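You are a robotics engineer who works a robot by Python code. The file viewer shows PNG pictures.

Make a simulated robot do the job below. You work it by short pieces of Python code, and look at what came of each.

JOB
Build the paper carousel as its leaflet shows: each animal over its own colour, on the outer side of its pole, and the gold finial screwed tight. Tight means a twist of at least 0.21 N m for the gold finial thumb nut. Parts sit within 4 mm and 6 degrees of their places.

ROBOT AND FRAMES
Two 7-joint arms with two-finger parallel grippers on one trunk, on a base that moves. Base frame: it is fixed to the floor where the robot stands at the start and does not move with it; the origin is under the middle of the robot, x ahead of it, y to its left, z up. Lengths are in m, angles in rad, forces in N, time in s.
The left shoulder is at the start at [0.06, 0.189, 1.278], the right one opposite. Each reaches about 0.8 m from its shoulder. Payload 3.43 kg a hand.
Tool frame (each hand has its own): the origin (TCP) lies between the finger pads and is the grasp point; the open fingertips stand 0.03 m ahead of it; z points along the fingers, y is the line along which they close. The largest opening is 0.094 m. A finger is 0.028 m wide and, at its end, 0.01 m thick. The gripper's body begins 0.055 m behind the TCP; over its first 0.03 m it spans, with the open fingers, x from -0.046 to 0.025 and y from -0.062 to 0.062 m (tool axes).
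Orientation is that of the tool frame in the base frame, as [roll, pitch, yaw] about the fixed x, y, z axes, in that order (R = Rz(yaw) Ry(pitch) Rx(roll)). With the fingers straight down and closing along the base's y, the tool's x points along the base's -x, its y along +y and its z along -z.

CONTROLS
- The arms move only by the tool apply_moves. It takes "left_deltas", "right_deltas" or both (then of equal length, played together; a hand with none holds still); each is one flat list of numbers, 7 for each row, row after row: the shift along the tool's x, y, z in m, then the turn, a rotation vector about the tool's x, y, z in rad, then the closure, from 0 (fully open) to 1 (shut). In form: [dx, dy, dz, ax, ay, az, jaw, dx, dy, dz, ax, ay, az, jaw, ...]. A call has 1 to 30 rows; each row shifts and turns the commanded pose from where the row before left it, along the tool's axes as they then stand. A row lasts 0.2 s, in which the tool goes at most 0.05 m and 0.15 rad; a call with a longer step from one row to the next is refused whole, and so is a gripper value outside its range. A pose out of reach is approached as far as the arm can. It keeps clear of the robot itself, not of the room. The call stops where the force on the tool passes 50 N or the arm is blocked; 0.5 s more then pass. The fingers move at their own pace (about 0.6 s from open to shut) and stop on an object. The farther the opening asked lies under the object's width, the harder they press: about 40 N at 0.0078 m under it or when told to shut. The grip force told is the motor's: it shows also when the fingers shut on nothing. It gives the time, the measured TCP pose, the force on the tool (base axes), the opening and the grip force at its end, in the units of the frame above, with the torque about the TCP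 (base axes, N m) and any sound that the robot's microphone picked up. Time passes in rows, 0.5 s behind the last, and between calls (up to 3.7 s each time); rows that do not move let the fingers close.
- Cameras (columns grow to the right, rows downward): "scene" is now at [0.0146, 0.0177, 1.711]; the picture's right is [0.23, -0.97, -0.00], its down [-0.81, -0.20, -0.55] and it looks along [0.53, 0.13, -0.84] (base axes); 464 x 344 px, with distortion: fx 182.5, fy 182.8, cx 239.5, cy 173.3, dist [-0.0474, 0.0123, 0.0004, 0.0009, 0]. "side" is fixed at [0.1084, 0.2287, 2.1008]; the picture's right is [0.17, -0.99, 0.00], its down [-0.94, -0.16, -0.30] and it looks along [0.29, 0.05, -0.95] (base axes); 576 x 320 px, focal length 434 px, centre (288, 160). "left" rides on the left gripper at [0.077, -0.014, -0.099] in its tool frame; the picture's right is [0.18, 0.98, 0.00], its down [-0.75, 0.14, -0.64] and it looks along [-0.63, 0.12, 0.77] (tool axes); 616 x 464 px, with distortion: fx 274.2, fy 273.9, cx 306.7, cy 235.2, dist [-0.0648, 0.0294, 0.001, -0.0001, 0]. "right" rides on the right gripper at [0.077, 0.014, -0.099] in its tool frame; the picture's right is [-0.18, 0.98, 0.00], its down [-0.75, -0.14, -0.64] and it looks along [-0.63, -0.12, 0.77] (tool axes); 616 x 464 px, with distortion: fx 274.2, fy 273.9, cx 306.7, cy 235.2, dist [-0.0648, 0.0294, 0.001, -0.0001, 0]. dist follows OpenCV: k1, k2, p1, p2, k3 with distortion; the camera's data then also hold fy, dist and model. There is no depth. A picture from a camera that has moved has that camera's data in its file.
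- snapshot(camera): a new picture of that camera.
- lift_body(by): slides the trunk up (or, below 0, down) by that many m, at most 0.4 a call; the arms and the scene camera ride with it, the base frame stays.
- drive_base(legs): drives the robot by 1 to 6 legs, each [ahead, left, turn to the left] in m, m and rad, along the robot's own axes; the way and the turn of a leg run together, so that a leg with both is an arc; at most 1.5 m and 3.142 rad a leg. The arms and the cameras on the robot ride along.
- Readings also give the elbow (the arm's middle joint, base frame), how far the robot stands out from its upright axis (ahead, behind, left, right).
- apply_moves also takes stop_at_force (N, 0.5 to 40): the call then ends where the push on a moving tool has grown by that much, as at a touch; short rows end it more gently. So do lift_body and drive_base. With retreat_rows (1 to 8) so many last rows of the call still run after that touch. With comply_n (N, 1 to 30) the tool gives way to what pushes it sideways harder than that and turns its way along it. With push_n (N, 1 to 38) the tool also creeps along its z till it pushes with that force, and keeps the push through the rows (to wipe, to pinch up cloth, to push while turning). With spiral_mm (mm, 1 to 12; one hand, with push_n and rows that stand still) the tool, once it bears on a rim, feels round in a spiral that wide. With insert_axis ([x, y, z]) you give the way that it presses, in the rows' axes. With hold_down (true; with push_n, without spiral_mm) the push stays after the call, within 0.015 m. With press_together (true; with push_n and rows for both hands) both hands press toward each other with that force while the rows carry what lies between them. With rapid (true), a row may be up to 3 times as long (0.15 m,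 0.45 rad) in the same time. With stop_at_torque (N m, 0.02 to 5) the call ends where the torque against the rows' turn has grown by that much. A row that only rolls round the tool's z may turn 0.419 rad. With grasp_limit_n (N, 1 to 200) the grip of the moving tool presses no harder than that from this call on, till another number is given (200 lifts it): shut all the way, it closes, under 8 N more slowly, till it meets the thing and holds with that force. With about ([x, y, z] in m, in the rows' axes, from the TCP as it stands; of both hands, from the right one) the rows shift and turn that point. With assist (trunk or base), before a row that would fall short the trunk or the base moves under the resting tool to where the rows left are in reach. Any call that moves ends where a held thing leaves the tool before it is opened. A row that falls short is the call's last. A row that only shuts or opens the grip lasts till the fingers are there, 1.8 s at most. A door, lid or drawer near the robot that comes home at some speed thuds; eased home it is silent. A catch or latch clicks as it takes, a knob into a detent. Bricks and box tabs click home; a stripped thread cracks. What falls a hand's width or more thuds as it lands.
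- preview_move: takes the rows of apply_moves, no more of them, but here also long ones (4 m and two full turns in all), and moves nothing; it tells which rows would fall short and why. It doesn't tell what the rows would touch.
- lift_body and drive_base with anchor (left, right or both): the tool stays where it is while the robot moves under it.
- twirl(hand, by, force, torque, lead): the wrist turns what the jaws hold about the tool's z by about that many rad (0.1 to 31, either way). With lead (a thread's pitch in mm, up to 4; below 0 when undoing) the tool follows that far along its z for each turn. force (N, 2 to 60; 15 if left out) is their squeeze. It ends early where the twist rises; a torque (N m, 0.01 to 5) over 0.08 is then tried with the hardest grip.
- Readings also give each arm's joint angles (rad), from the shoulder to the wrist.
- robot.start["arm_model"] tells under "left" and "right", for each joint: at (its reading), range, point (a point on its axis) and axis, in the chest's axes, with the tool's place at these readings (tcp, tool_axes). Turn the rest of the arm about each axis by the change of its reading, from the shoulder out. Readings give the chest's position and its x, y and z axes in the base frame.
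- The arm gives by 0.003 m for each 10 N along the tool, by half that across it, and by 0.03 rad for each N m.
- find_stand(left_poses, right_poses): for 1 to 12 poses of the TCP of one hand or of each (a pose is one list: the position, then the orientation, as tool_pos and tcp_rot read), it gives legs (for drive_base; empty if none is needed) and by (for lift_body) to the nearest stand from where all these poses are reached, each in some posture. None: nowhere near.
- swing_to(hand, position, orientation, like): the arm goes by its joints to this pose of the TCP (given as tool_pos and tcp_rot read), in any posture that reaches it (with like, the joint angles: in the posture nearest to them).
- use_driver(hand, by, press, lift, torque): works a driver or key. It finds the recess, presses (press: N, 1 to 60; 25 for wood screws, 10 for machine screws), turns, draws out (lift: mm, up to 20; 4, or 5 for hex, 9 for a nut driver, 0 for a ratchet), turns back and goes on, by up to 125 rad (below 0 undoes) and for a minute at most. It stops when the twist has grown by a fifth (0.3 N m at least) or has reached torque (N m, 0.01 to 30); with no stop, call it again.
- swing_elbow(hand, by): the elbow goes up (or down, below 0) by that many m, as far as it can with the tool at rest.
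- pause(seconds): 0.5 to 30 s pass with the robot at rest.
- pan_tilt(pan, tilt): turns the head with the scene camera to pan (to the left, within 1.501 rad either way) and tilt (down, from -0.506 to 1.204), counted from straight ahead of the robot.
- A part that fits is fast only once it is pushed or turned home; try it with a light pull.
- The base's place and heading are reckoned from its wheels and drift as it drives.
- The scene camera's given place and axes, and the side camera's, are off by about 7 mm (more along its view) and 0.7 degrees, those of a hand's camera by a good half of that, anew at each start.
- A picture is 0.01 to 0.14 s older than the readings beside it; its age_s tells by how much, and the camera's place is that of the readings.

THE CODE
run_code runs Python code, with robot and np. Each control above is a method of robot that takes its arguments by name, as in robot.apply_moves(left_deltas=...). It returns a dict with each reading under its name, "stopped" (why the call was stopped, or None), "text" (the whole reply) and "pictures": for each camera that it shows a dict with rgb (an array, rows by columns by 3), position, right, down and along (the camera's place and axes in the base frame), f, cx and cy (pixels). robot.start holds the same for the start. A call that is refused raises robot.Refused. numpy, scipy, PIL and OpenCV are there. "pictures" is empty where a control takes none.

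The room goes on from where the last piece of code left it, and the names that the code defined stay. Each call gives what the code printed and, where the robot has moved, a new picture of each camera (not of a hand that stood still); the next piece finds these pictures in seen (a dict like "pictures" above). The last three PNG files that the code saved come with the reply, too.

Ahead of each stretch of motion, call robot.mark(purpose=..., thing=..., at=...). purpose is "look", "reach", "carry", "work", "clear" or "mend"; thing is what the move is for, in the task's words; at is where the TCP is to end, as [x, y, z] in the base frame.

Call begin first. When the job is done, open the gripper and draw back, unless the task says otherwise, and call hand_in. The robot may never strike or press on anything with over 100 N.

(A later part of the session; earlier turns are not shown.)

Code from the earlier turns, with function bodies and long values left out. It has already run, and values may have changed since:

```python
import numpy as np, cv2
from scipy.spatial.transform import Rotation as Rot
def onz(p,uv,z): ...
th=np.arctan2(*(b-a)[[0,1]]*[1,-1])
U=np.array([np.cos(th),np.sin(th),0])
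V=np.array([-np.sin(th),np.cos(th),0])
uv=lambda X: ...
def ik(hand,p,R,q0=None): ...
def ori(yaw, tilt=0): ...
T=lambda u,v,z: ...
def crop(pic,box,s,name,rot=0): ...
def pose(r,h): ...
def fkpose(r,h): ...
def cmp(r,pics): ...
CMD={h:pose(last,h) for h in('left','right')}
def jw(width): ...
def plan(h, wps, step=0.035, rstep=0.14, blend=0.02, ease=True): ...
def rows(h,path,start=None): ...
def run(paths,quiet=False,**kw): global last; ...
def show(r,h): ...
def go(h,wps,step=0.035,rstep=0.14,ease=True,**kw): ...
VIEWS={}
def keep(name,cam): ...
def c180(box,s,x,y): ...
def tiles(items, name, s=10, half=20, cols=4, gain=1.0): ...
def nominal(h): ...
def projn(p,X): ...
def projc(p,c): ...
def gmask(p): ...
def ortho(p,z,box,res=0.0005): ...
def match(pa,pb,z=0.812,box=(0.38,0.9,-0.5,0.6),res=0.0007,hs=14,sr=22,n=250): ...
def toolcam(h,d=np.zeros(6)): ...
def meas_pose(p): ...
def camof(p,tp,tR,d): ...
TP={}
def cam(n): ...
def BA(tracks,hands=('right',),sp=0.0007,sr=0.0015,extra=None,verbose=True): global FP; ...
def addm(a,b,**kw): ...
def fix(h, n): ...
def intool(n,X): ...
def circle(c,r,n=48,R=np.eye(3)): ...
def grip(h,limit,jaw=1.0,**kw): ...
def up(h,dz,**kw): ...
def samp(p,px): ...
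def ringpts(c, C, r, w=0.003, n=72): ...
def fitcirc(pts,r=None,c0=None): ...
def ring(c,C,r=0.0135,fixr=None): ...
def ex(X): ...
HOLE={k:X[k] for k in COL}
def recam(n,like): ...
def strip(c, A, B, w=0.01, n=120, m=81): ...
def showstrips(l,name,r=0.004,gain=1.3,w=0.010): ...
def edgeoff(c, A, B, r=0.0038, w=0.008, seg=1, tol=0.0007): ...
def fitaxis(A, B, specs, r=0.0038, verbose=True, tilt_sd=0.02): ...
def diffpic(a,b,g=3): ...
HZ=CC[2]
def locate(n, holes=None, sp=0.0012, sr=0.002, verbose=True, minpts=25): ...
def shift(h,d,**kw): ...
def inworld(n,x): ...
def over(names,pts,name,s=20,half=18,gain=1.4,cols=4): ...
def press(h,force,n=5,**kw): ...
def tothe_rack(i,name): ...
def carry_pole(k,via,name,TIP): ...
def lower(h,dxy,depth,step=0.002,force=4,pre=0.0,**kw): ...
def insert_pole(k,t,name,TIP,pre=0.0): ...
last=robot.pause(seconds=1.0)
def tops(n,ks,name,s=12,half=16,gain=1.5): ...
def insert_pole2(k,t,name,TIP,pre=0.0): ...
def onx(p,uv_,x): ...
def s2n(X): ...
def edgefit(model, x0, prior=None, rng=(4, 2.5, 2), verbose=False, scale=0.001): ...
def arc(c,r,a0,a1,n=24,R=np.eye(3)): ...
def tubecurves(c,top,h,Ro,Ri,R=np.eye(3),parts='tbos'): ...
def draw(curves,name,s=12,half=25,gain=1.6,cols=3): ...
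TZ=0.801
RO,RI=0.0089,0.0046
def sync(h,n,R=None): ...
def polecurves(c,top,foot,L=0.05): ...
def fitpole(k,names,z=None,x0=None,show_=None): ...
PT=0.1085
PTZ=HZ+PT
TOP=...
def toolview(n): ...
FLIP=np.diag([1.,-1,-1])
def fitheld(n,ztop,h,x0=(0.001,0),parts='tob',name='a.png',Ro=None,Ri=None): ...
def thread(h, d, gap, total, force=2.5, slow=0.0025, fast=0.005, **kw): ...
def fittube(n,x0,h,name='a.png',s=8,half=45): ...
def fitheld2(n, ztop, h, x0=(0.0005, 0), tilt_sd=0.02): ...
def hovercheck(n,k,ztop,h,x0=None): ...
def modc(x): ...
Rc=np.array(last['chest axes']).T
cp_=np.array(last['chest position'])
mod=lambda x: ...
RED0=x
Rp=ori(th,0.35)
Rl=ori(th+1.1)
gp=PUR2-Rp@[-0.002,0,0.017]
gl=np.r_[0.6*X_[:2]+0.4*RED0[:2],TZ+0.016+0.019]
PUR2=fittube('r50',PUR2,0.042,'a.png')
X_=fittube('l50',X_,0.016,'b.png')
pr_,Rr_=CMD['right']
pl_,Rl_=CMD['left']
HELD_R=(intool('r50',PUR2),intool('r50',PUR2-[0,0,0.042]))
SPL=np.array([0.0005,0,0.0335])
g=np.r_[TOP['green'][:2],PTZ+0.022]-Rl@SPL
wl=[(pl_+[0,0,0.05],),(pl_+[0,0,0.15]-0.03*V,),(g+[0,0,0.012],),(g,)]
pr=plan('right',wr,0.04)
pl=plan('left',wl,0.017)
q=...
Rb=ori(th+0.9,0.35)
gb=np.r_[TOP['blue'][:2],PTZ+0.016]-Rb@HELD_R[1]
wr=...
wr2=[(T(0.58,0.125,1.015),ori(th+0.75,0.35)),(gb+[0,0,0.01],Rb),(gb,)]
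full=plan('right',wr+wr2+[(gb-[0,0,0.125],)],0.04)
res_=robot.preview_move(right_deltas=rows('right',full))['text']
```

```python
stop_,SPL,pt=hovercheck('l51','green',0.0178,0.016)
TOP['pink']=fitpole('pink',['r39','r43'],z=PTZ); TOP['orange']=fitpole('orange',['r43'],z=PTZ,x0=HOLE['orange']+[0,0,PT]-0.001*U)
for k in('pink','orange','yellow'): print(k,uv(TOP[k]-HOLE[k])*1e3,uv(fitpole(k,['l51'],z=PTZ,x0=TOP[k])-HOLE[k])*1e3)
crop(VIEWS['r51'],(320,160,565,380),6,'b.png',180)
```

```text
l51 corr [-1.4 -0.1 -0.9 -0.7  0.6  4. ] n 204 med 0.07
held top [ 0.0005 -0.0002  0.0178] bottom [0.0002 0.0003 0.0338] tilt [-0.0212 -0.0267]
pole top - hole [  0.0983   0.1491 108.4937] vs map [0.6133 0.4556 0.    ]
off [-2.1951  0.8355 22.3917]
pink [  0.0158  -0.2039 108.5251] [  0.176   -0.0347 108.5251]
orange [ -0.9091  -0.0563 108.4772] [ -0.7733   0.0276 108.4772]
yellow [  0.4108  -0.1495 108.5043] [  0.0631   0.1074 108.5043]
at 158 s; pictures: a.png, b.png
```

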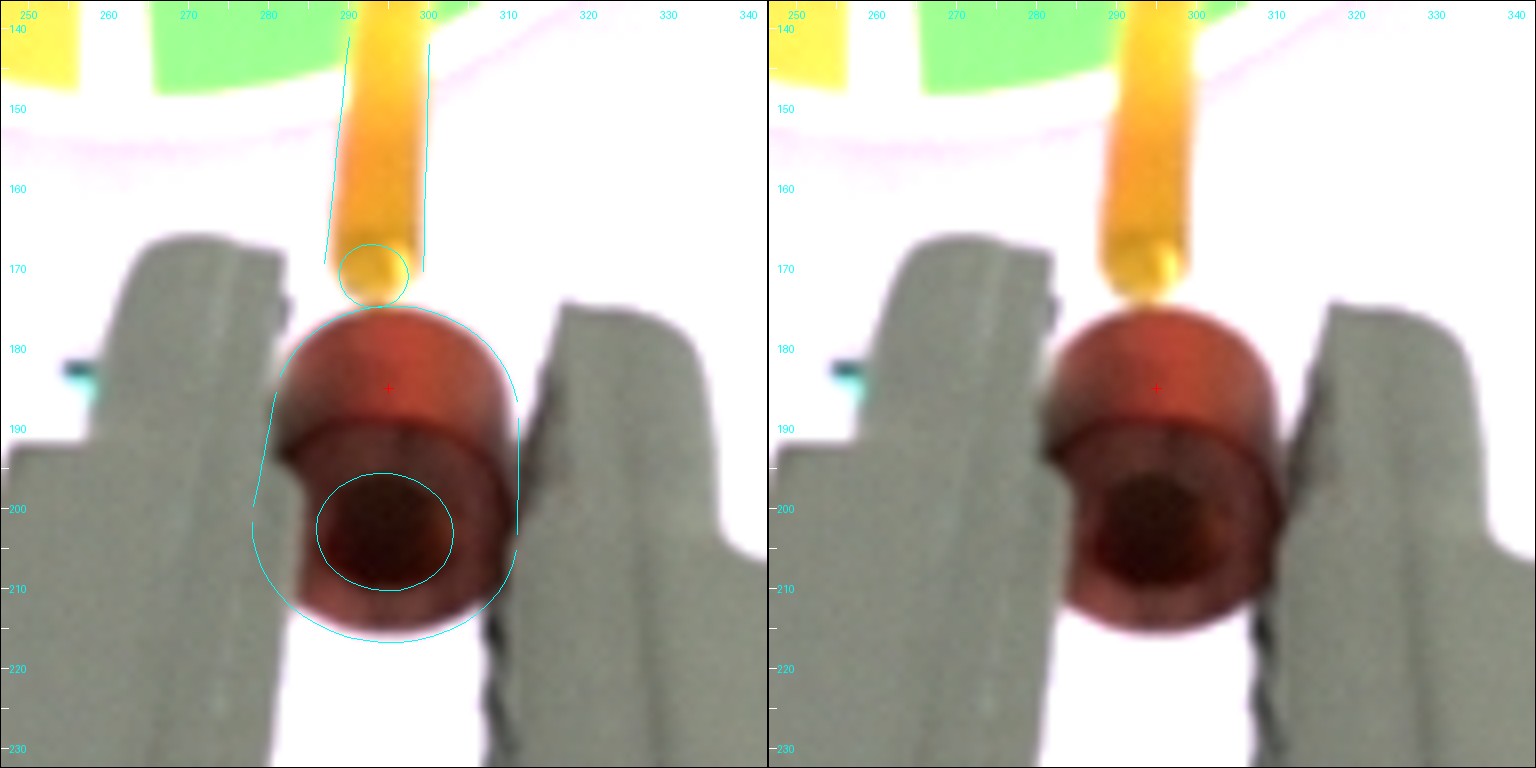

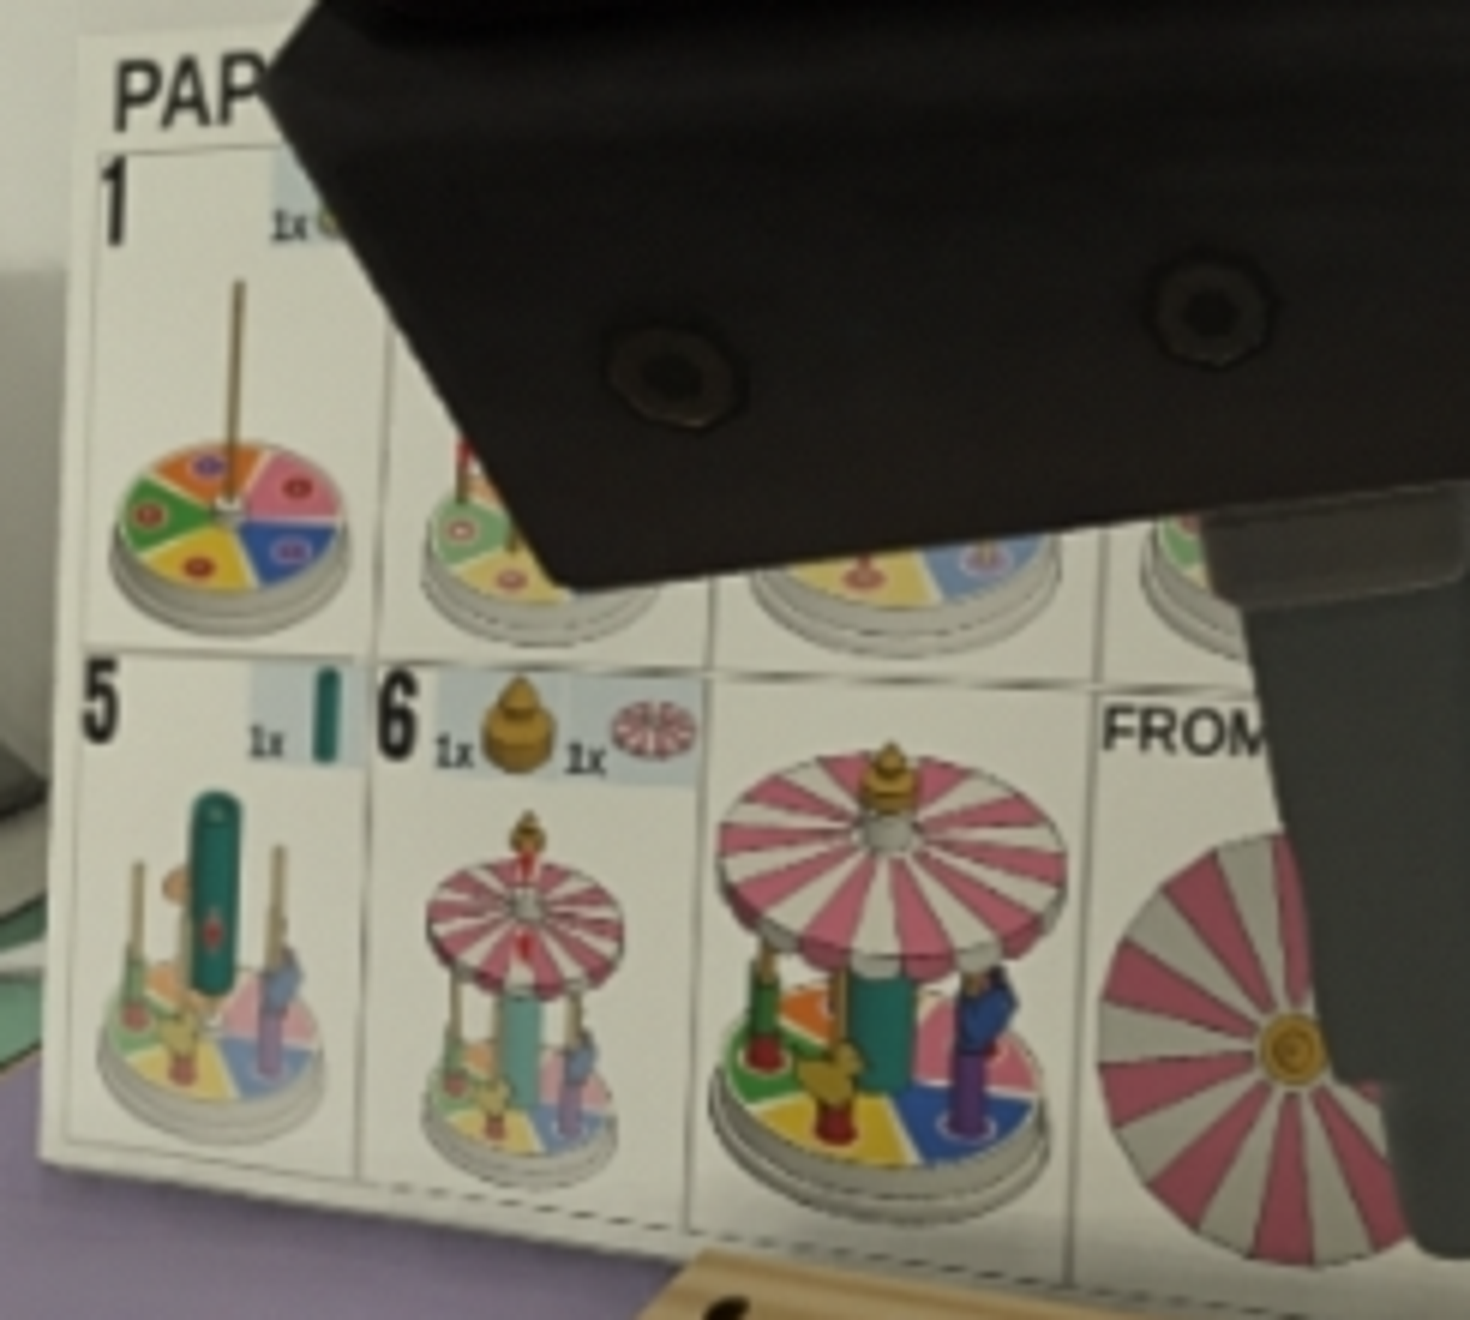

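```python
t=inworld('l51',SPL); sync('left','l51'); tgt=0.4*TOP['green']+0.6*pt
robot.mark(purpose='carry',thing='red spacer',at=np.r_[tgt[:2],0.892].tolist())
r=thread('left',(tgt-t)*0.85,t[2]-PTZ,TP['l51'][0][2]-0.892)
keep('l52','left');locate('l52'); e=inworld('l52',SPL)-HOLE['green']; print(uv(e)*1e3)
crop(VIEWS['l52'],(200,100,400,320),5,'a.png')
```

```text
left uvz [0.4834 0.34   0.8923] err [-1.  -0.1  0.3] fkerr [1.  0.  2.4] rerr [-0.002  0.004  0.002] F [-0.4, 0.2, -0.3] T [0.01, -0.04, 0.01] w 0.0171 g 10.6 chest [0.1889, 0.0557, 1.2716]
["left joints allow a turn about the tool's z of: [3.665, -2.269]"]
l52 corr [-1.3 -0.1 -0.5 -0.6 -0.2  2. ] n 150 med 0.05
[-1.2518 -0.0761 30.8811]
at 163 s; pictures: scene, left, side, a.png
```

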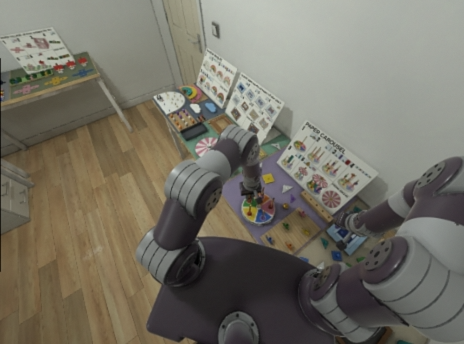

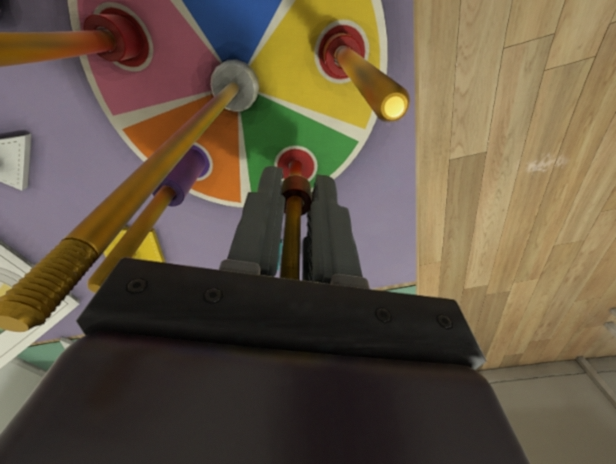

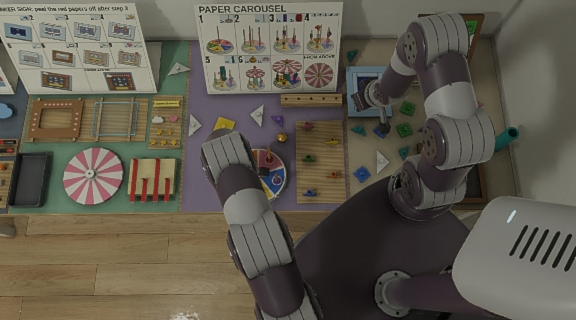

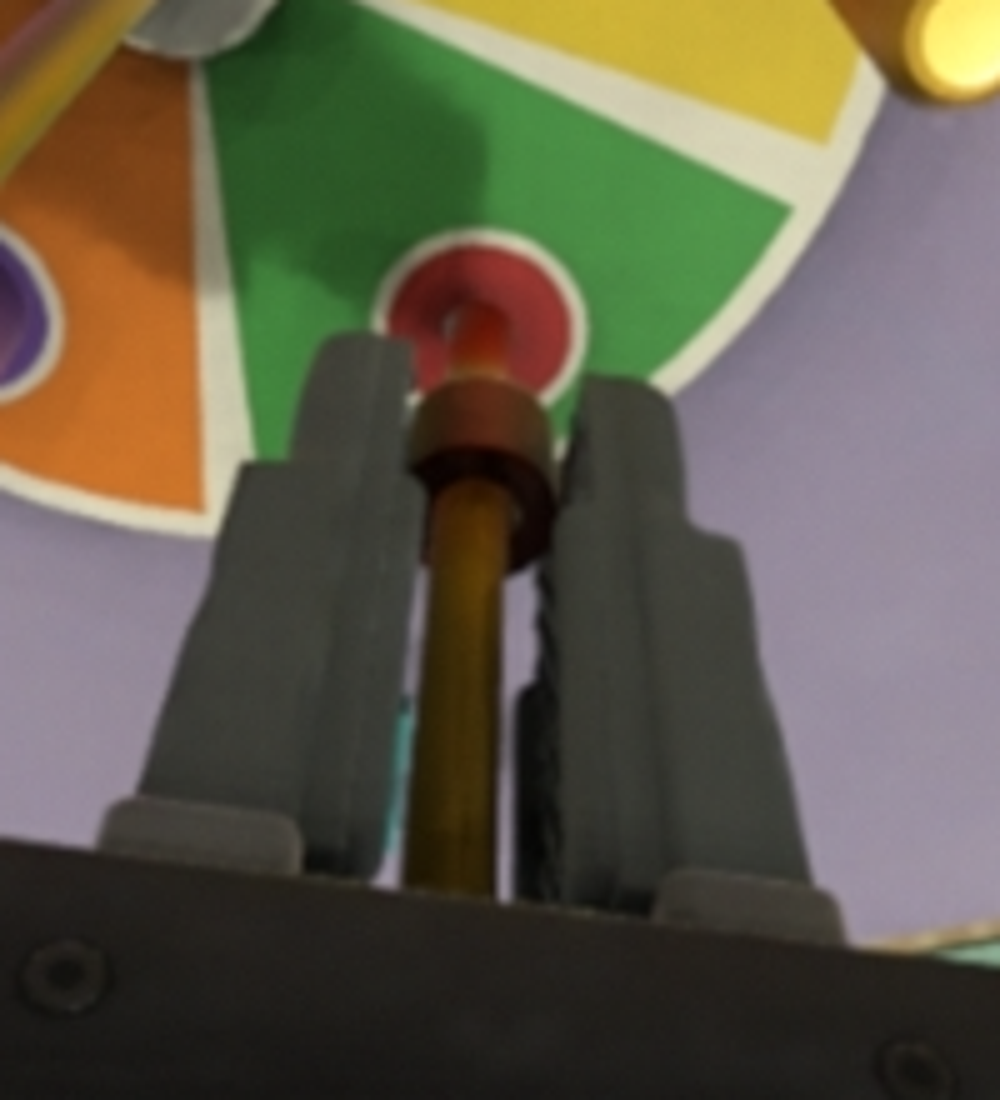

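```python
sync('left','l52'); p,R=CMD['left']; p1=p+0.0007*U-[0,0,0.003]
robot.mark(purpose='clear',thing='red spacer',at=T(0.41,0.53,1.05).tolist())
r=run({'left':[(p1,R,1.0),(p1,R,jw(0.028))]},quiet=True)
pl=plan('left',[(np.r_[p1[:2],0.99],),(np.r_[p1[:2],1.02]+0.04*V,),(T(0.41,0.53,1.05),ori(th+0.1))],0.03)
sync('right','r51')
pr=plan('right',wr2,0.03); pr=[(CMD['right'][0],CMD['right'][1],1.0)]*max(0,len(pl)+1-len(pr))+pr; print(len(pl),len(pr))
robot.mark(purpose='carry',thing='purple spacer',at=(gb-[0,0,0.122]).tolist())
r=run({'left':pl,'right':pr})
keep('r53','right');locate('r53');keep('l53','left');locate('l53')
crop(VIEWS['r53'],(150,0,480,280),4,'a.png'); crop(VIEWS['l53'],(0,60,240,300),5,'b.png')
```

```text
14 15
left uvz [0.4103 0.531  1.0507] err [0.2 1.  0.7] fkerr [ 1.6 -0.2  0.8] rerr [-0.002  0.005  0.006] F [0.1, 0.0, -0.6] T [0.01, -0.03, 0.02] w 0.028 g 0.2 chest [0.1879, 0.0564, 1.2758]
right uvz [0.4676 0.2223 1.0092] err [-0.1  0.6 -0.2] fkerr [-0.3 -1.4 -0.4] rerr [-0.001  0.002 -0.004] F [0.1, -0.7, -0.3] T [0.0, 0.01, -0.01] w 0.0162 g 11.8 chest [0.1879, 0.0564, 1.2758]
["left joints allow a turn about the tool's z of: [2.269, -3.665]", "right joints allow a turn about the tool's z of: [4.887, -2.967]"]
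r53 corr [-1.9  0.   0.2  0.  -0.7  0.9] n 192 med 0.07
l53 corr [-1.5 -0.5  0.6 -1.7  0.1  4.3] n 209 med 0.07
at 167 s; pictures: scene, right, left, side, a.png, b.png
```

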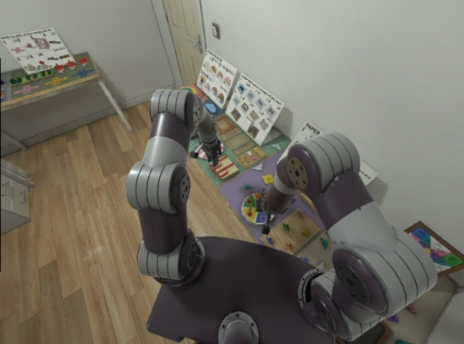

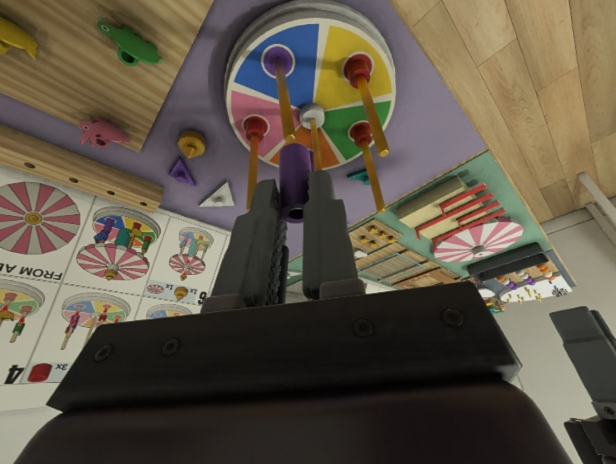

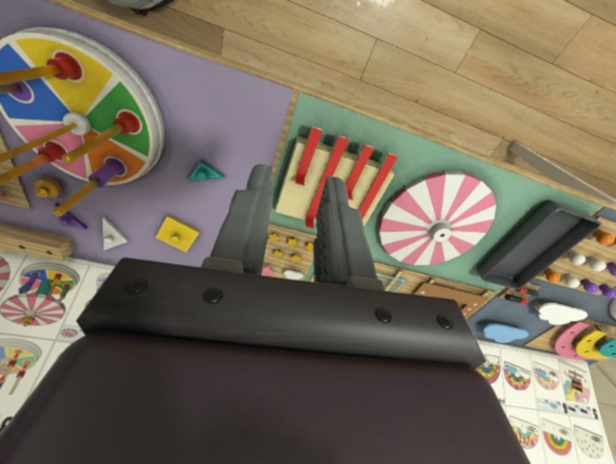

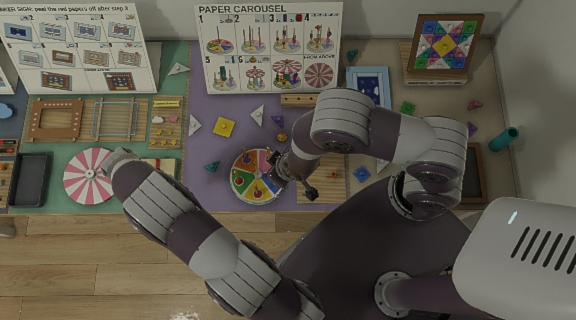

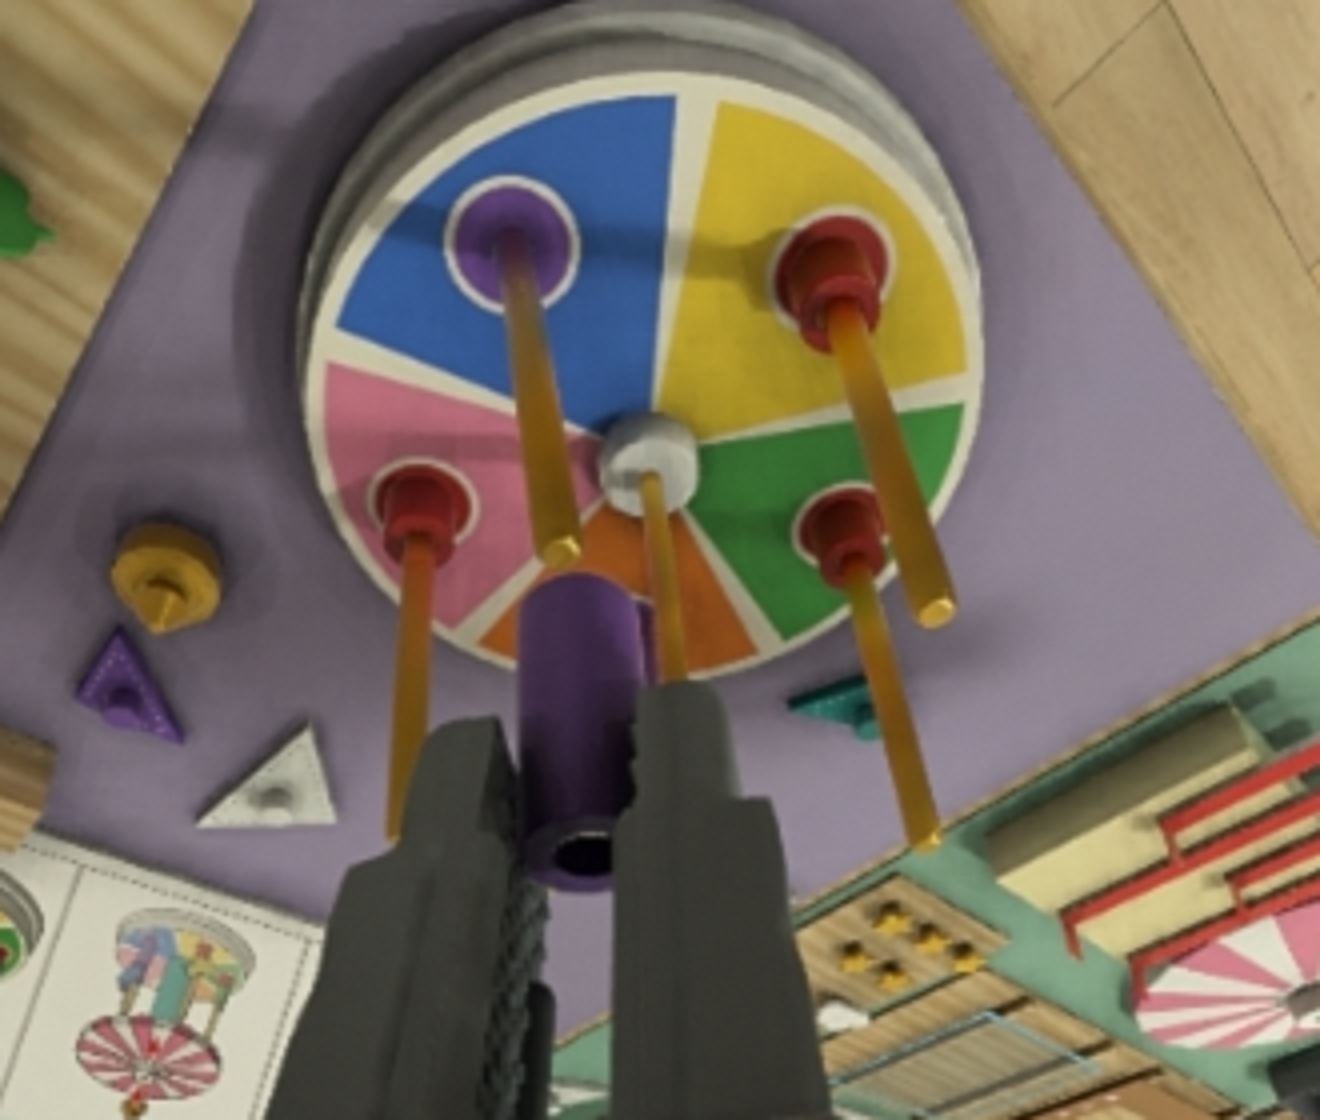

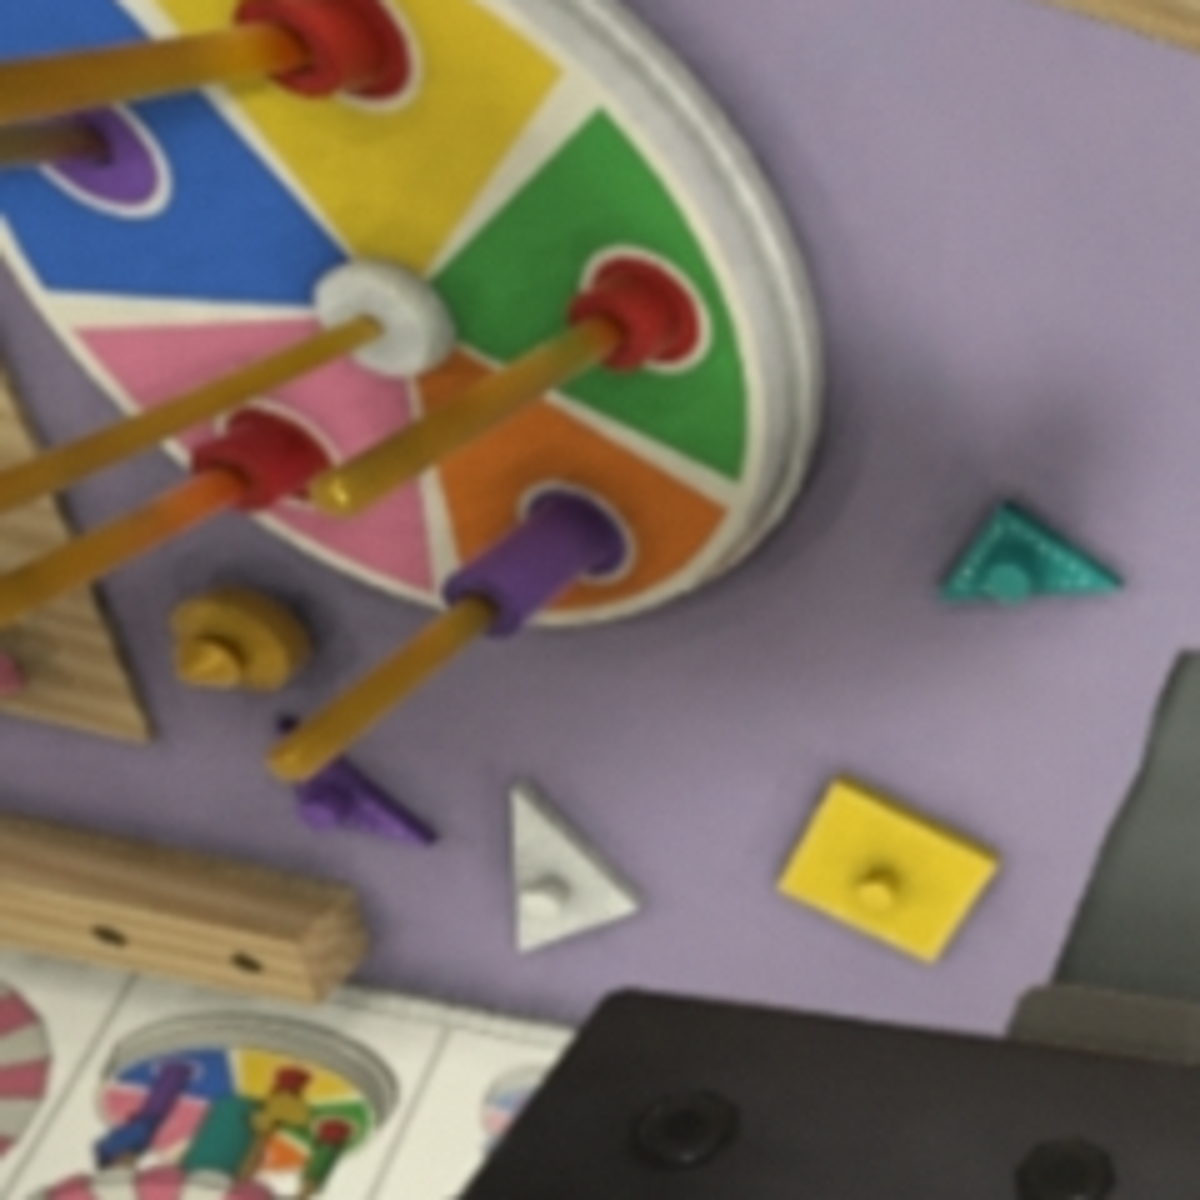

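```python
t_=toolview('r53')
def modt(x):
    R=Rot.from_rotvec([x[4],x[3],0]).as_matrix()@FLIP; return tubecurves(t_,x[:3],0.042,RO,RI,R,'tobs')
a0=np.arctan2(0.0144,0.0394)
x=edgefit(modt,np.r_[HELD_R[0],a0,0],rng=(3,2,1.5),prior=lambda x:[(x[2]-0.0164)/0.0002,(x[3]-a0)/0.01,x[4]/0.01]); print(x,a0)
ax=Rot.from_rotvec([x[4],x[3],0]).as_matrix()[:,2]; STOP=x[:3]; SP=x[:3]+0.042*ax
pt=fitpole('blue',['r53'],z=PTZ,x0=onz(cam('r53'),(290,137),PTZ)); print('pole',uv(pt-HOLE['blue'])*1e3,'map',uv(TOP['blue']-HOLE['blue'])*1e3)
c=cam('r53'); pc=polecurves(c,pt,HOLE['blue']-[0,0,0.008])
tiles([(c,(295,175),[projn(t_,X_) for _,X_ in modt(x)]+[projn(c,X_) for _,X_ in pc])],'a.png',s=10,half=55,gain=2.0)
print('off',uv(inworld('r53',SP)-pt)*1e3,'axis',uv(TP['r53'][1]@ax))
for k in('yellow','green'): print(k,uv(fitpole(k,['r53'],z=PTZ,x0=TOP[k])-HOLE[k])*1e3)
print('green l',uv(fitpole('green',['l53'],z=PTZ,x0=TOP['green'])-HOLE['green'])*1e3)
```

```text
[-0.0008  0.0005  0.0166  0.347   0.0006] 0.3504003300443522
pole [-10.7741   0.5071 108.4997] map [-10.5114   0.4273 108.4997]
off [-2.446   0.6552 16.1359] axis [-0.      0.0006 -1.    ]
yellow [  0.0627  -0.0802 108.5043]
green [ -0.7888  -0.5664 108.4937]
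green l [ -0.7833  -0.1122 108.4937]
at 167 s; pictures: a.png
```

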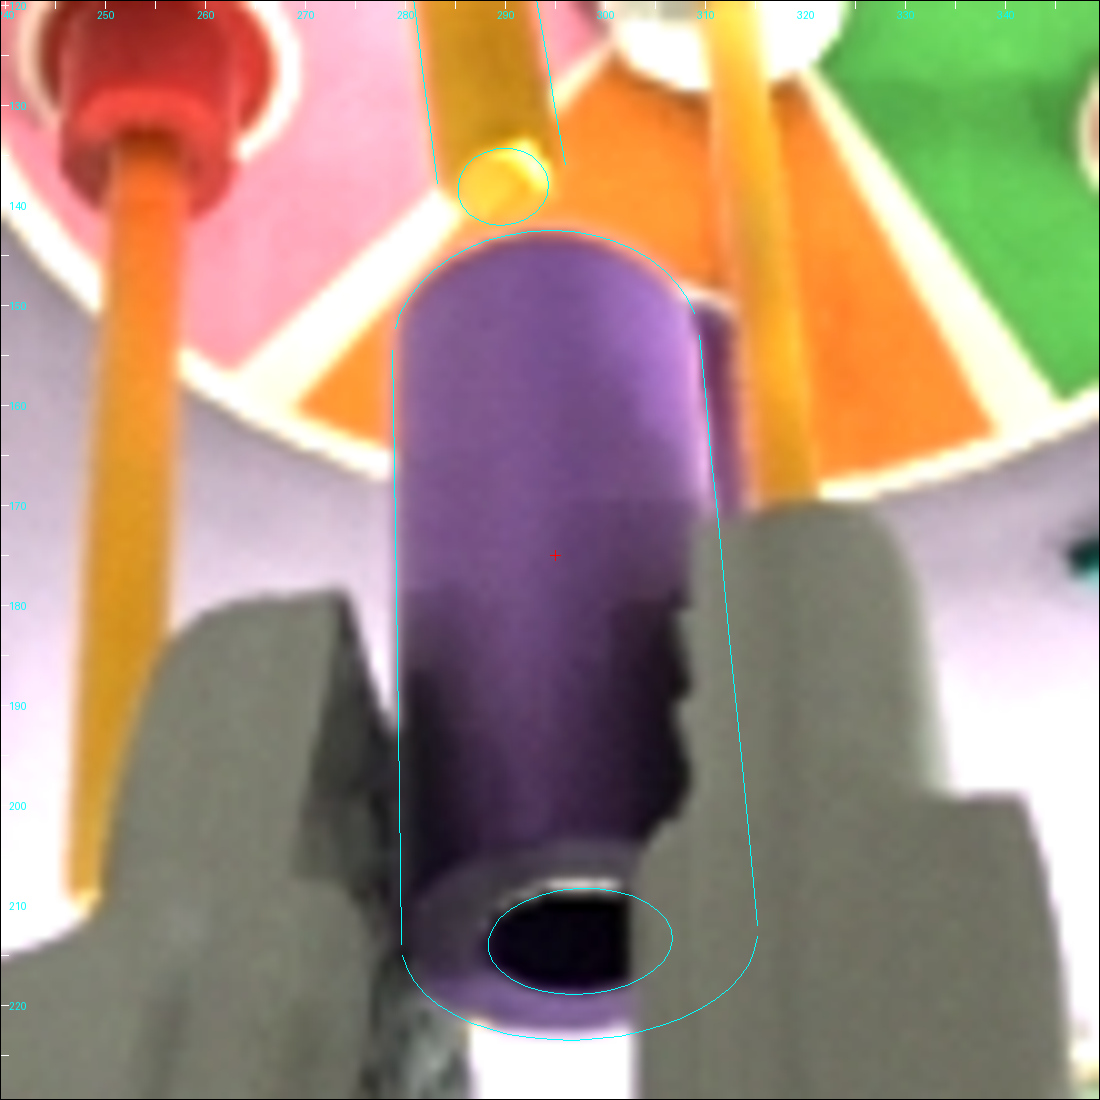

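```python
sync('right','r53'); p,R=CMD['right']; t=inworld('r53',SP)
d1=(pt-t+0.0003*U)*[0.9,0.9,0]; d2=(HOLE['blue']-t)*[1,1,0]-0.0005*U; gap=t[2]-PTZ; tot=t[2]-HZ-0.0025
zs=[0.004,0.008,0.011]+list(np.arange(0.0135,gap+0.0075,0.0025)); path=[(p+d1-[0,0,z],R,1.0) for z in zs]; z=zs[-1]
for f in(0.2,0.45,0.7,0.9,1.0): z+=0.002; path.append((p+d1+(d2-d1)*f-[0,0,z],R,1.0))
while z<tot-1e-6: z=min(tot,z+0.005); path.append((p+d2-[0,0,z],R,1.0))
print(len(path))
r=run({'right':path},stop_at_force=2.5)
keep('r54','right');locate('r54'); print(uv(inworld('r54',SP)-HOLE['blue'])*1e3,uv(inworld('r54',STOP)-HOLE['blue'])*1e3)
crop(VIEWS['r54'],(200,80,400,320),5,'a.png')
```

```text
31
right uvz [0.4778 0.2202 0.8857] err [ 0.1 -0.5 -1.8] fkerr [ 0.8 -1.  -2.4] rerr [-0.002  0.    -0.005] F [-0.1, 1.1, 0.3] T [0.02, 0.0, 0.01] w 0.0162 g 11.3 chest [0.188, 0.0568, 1.2758]
["right joints allow a turn about the tool's z of: [3.316, -3.142]"]
r54 corr [-0.3 -0.4  1.2  0.6  1.4 -0.3] n 119 med 0.04
[-0.5242 -1.0857  1.4994] [-0.5097 -1.1337 43.4993]
at 174 s; pictures: scene, right, side, a.png
```

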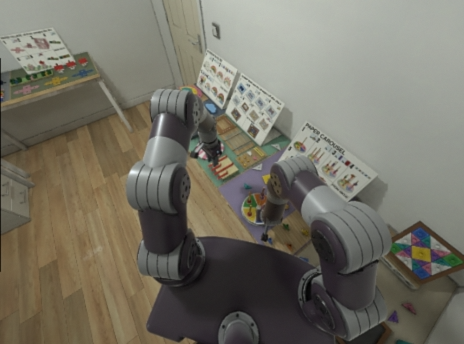

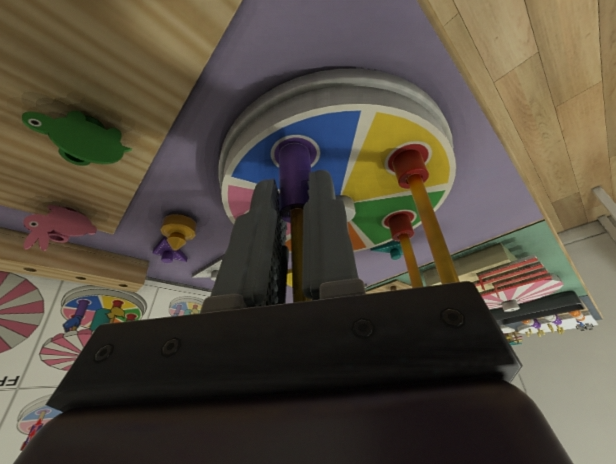

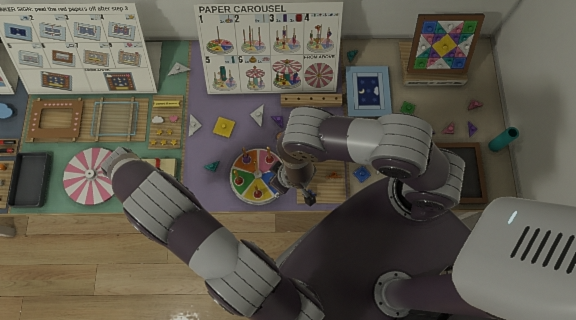

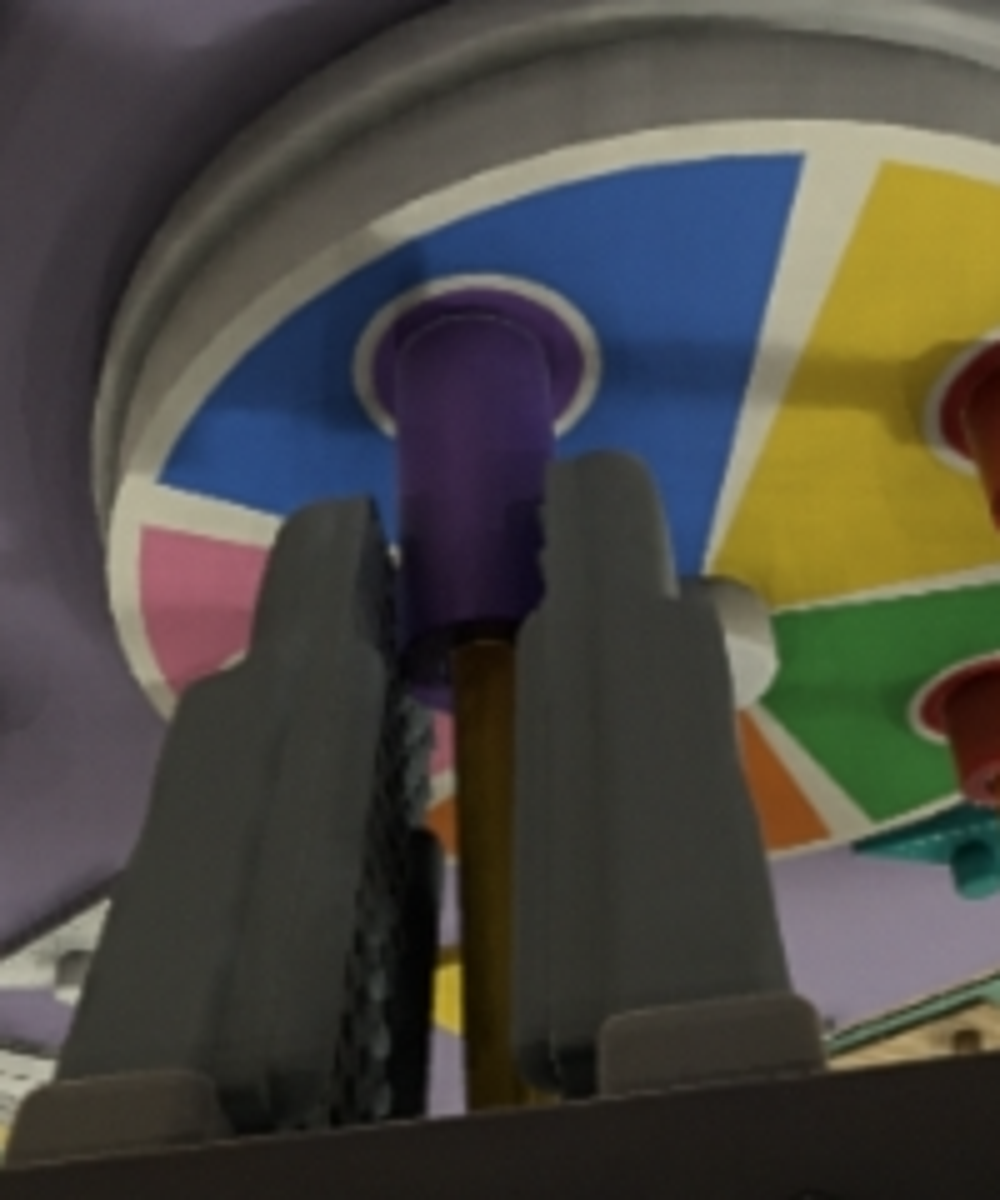

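```python
sync('right','r54'); p,R=CMD['right']; p1=p+0.0004*U+0.0008*V-[0,0,0.0008]
robot.mark(purpose='clear',thing='purple spacer',at=(p1+[0,0,0.1]).tolist())
r=run({'right':[(p1,R,1.0),(p1,R,1.0),(p1,R,jw(0.028))]},quiet=True)
r=go('right',[(np.r_[p1[:2],0.99],)],step=0.03)
keep('r55','right');locate('r55'); tops('r55',['blue','yellow','green','pink'],'c.png',half=20,s=10)
for k in('blue','yellow','green'): TOP[k]=fitpole(k,['r55'],z=PTZ); print(k,uv(TOP[k]-HOLE[k])*1e3)
its=[(VIEWS['r54'],(76,138)),(VIEWS['r54'],(60,226)),(VIEWS['r42'],(53,212)),(VIEWS['r38'],(60,233)),(VIEWS['r47'],(90,202)),(VIEWS['r47'],(62,263))]
tiles(its,'a.png',s=5,half=56,cols=3,gain=1.7)
its=[(VIEWS['r29'],(160,108)),(VIEWS['r29'],(118,187)),(VIEWS['r37'],(174,128)),(VIEWS['r1'],(358,22)),(VIEWS['r1'],(382,108)),(VIEWS['r37'],(66,66))]
tiles(its,'b.png',s=7,half=40,cols=3,gain=1.5)
```

```text
right uvz [0.4798 0.2203 0.9908] err [1.6 0.2 0.8] fkerr [ 1.3 -0.4 -0.7] rerr [ 0.005 -0.002 -0.003] F [0.6, 0.4, -0.4] T [0.03, 0.01, -0.02] w 0.0283 g 0.1 chest [0.1878, 0.0564, 1.2758]
["right joints allow a turn about the tool's z of: [4.712, -2.967]"]
r55 corr [-1.9  0.2  1.  -0.5 -0.4 -0.9] n 155 med 0.07
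blue [ -0.1457   0.6127 108.4997]
yellow [ -0.1404   0.07   108.5043]
green [ -0.6371  -0.2068 108.4937]
at 177 s; pictures: scene, right, side, c.png, a.png, b.png
```

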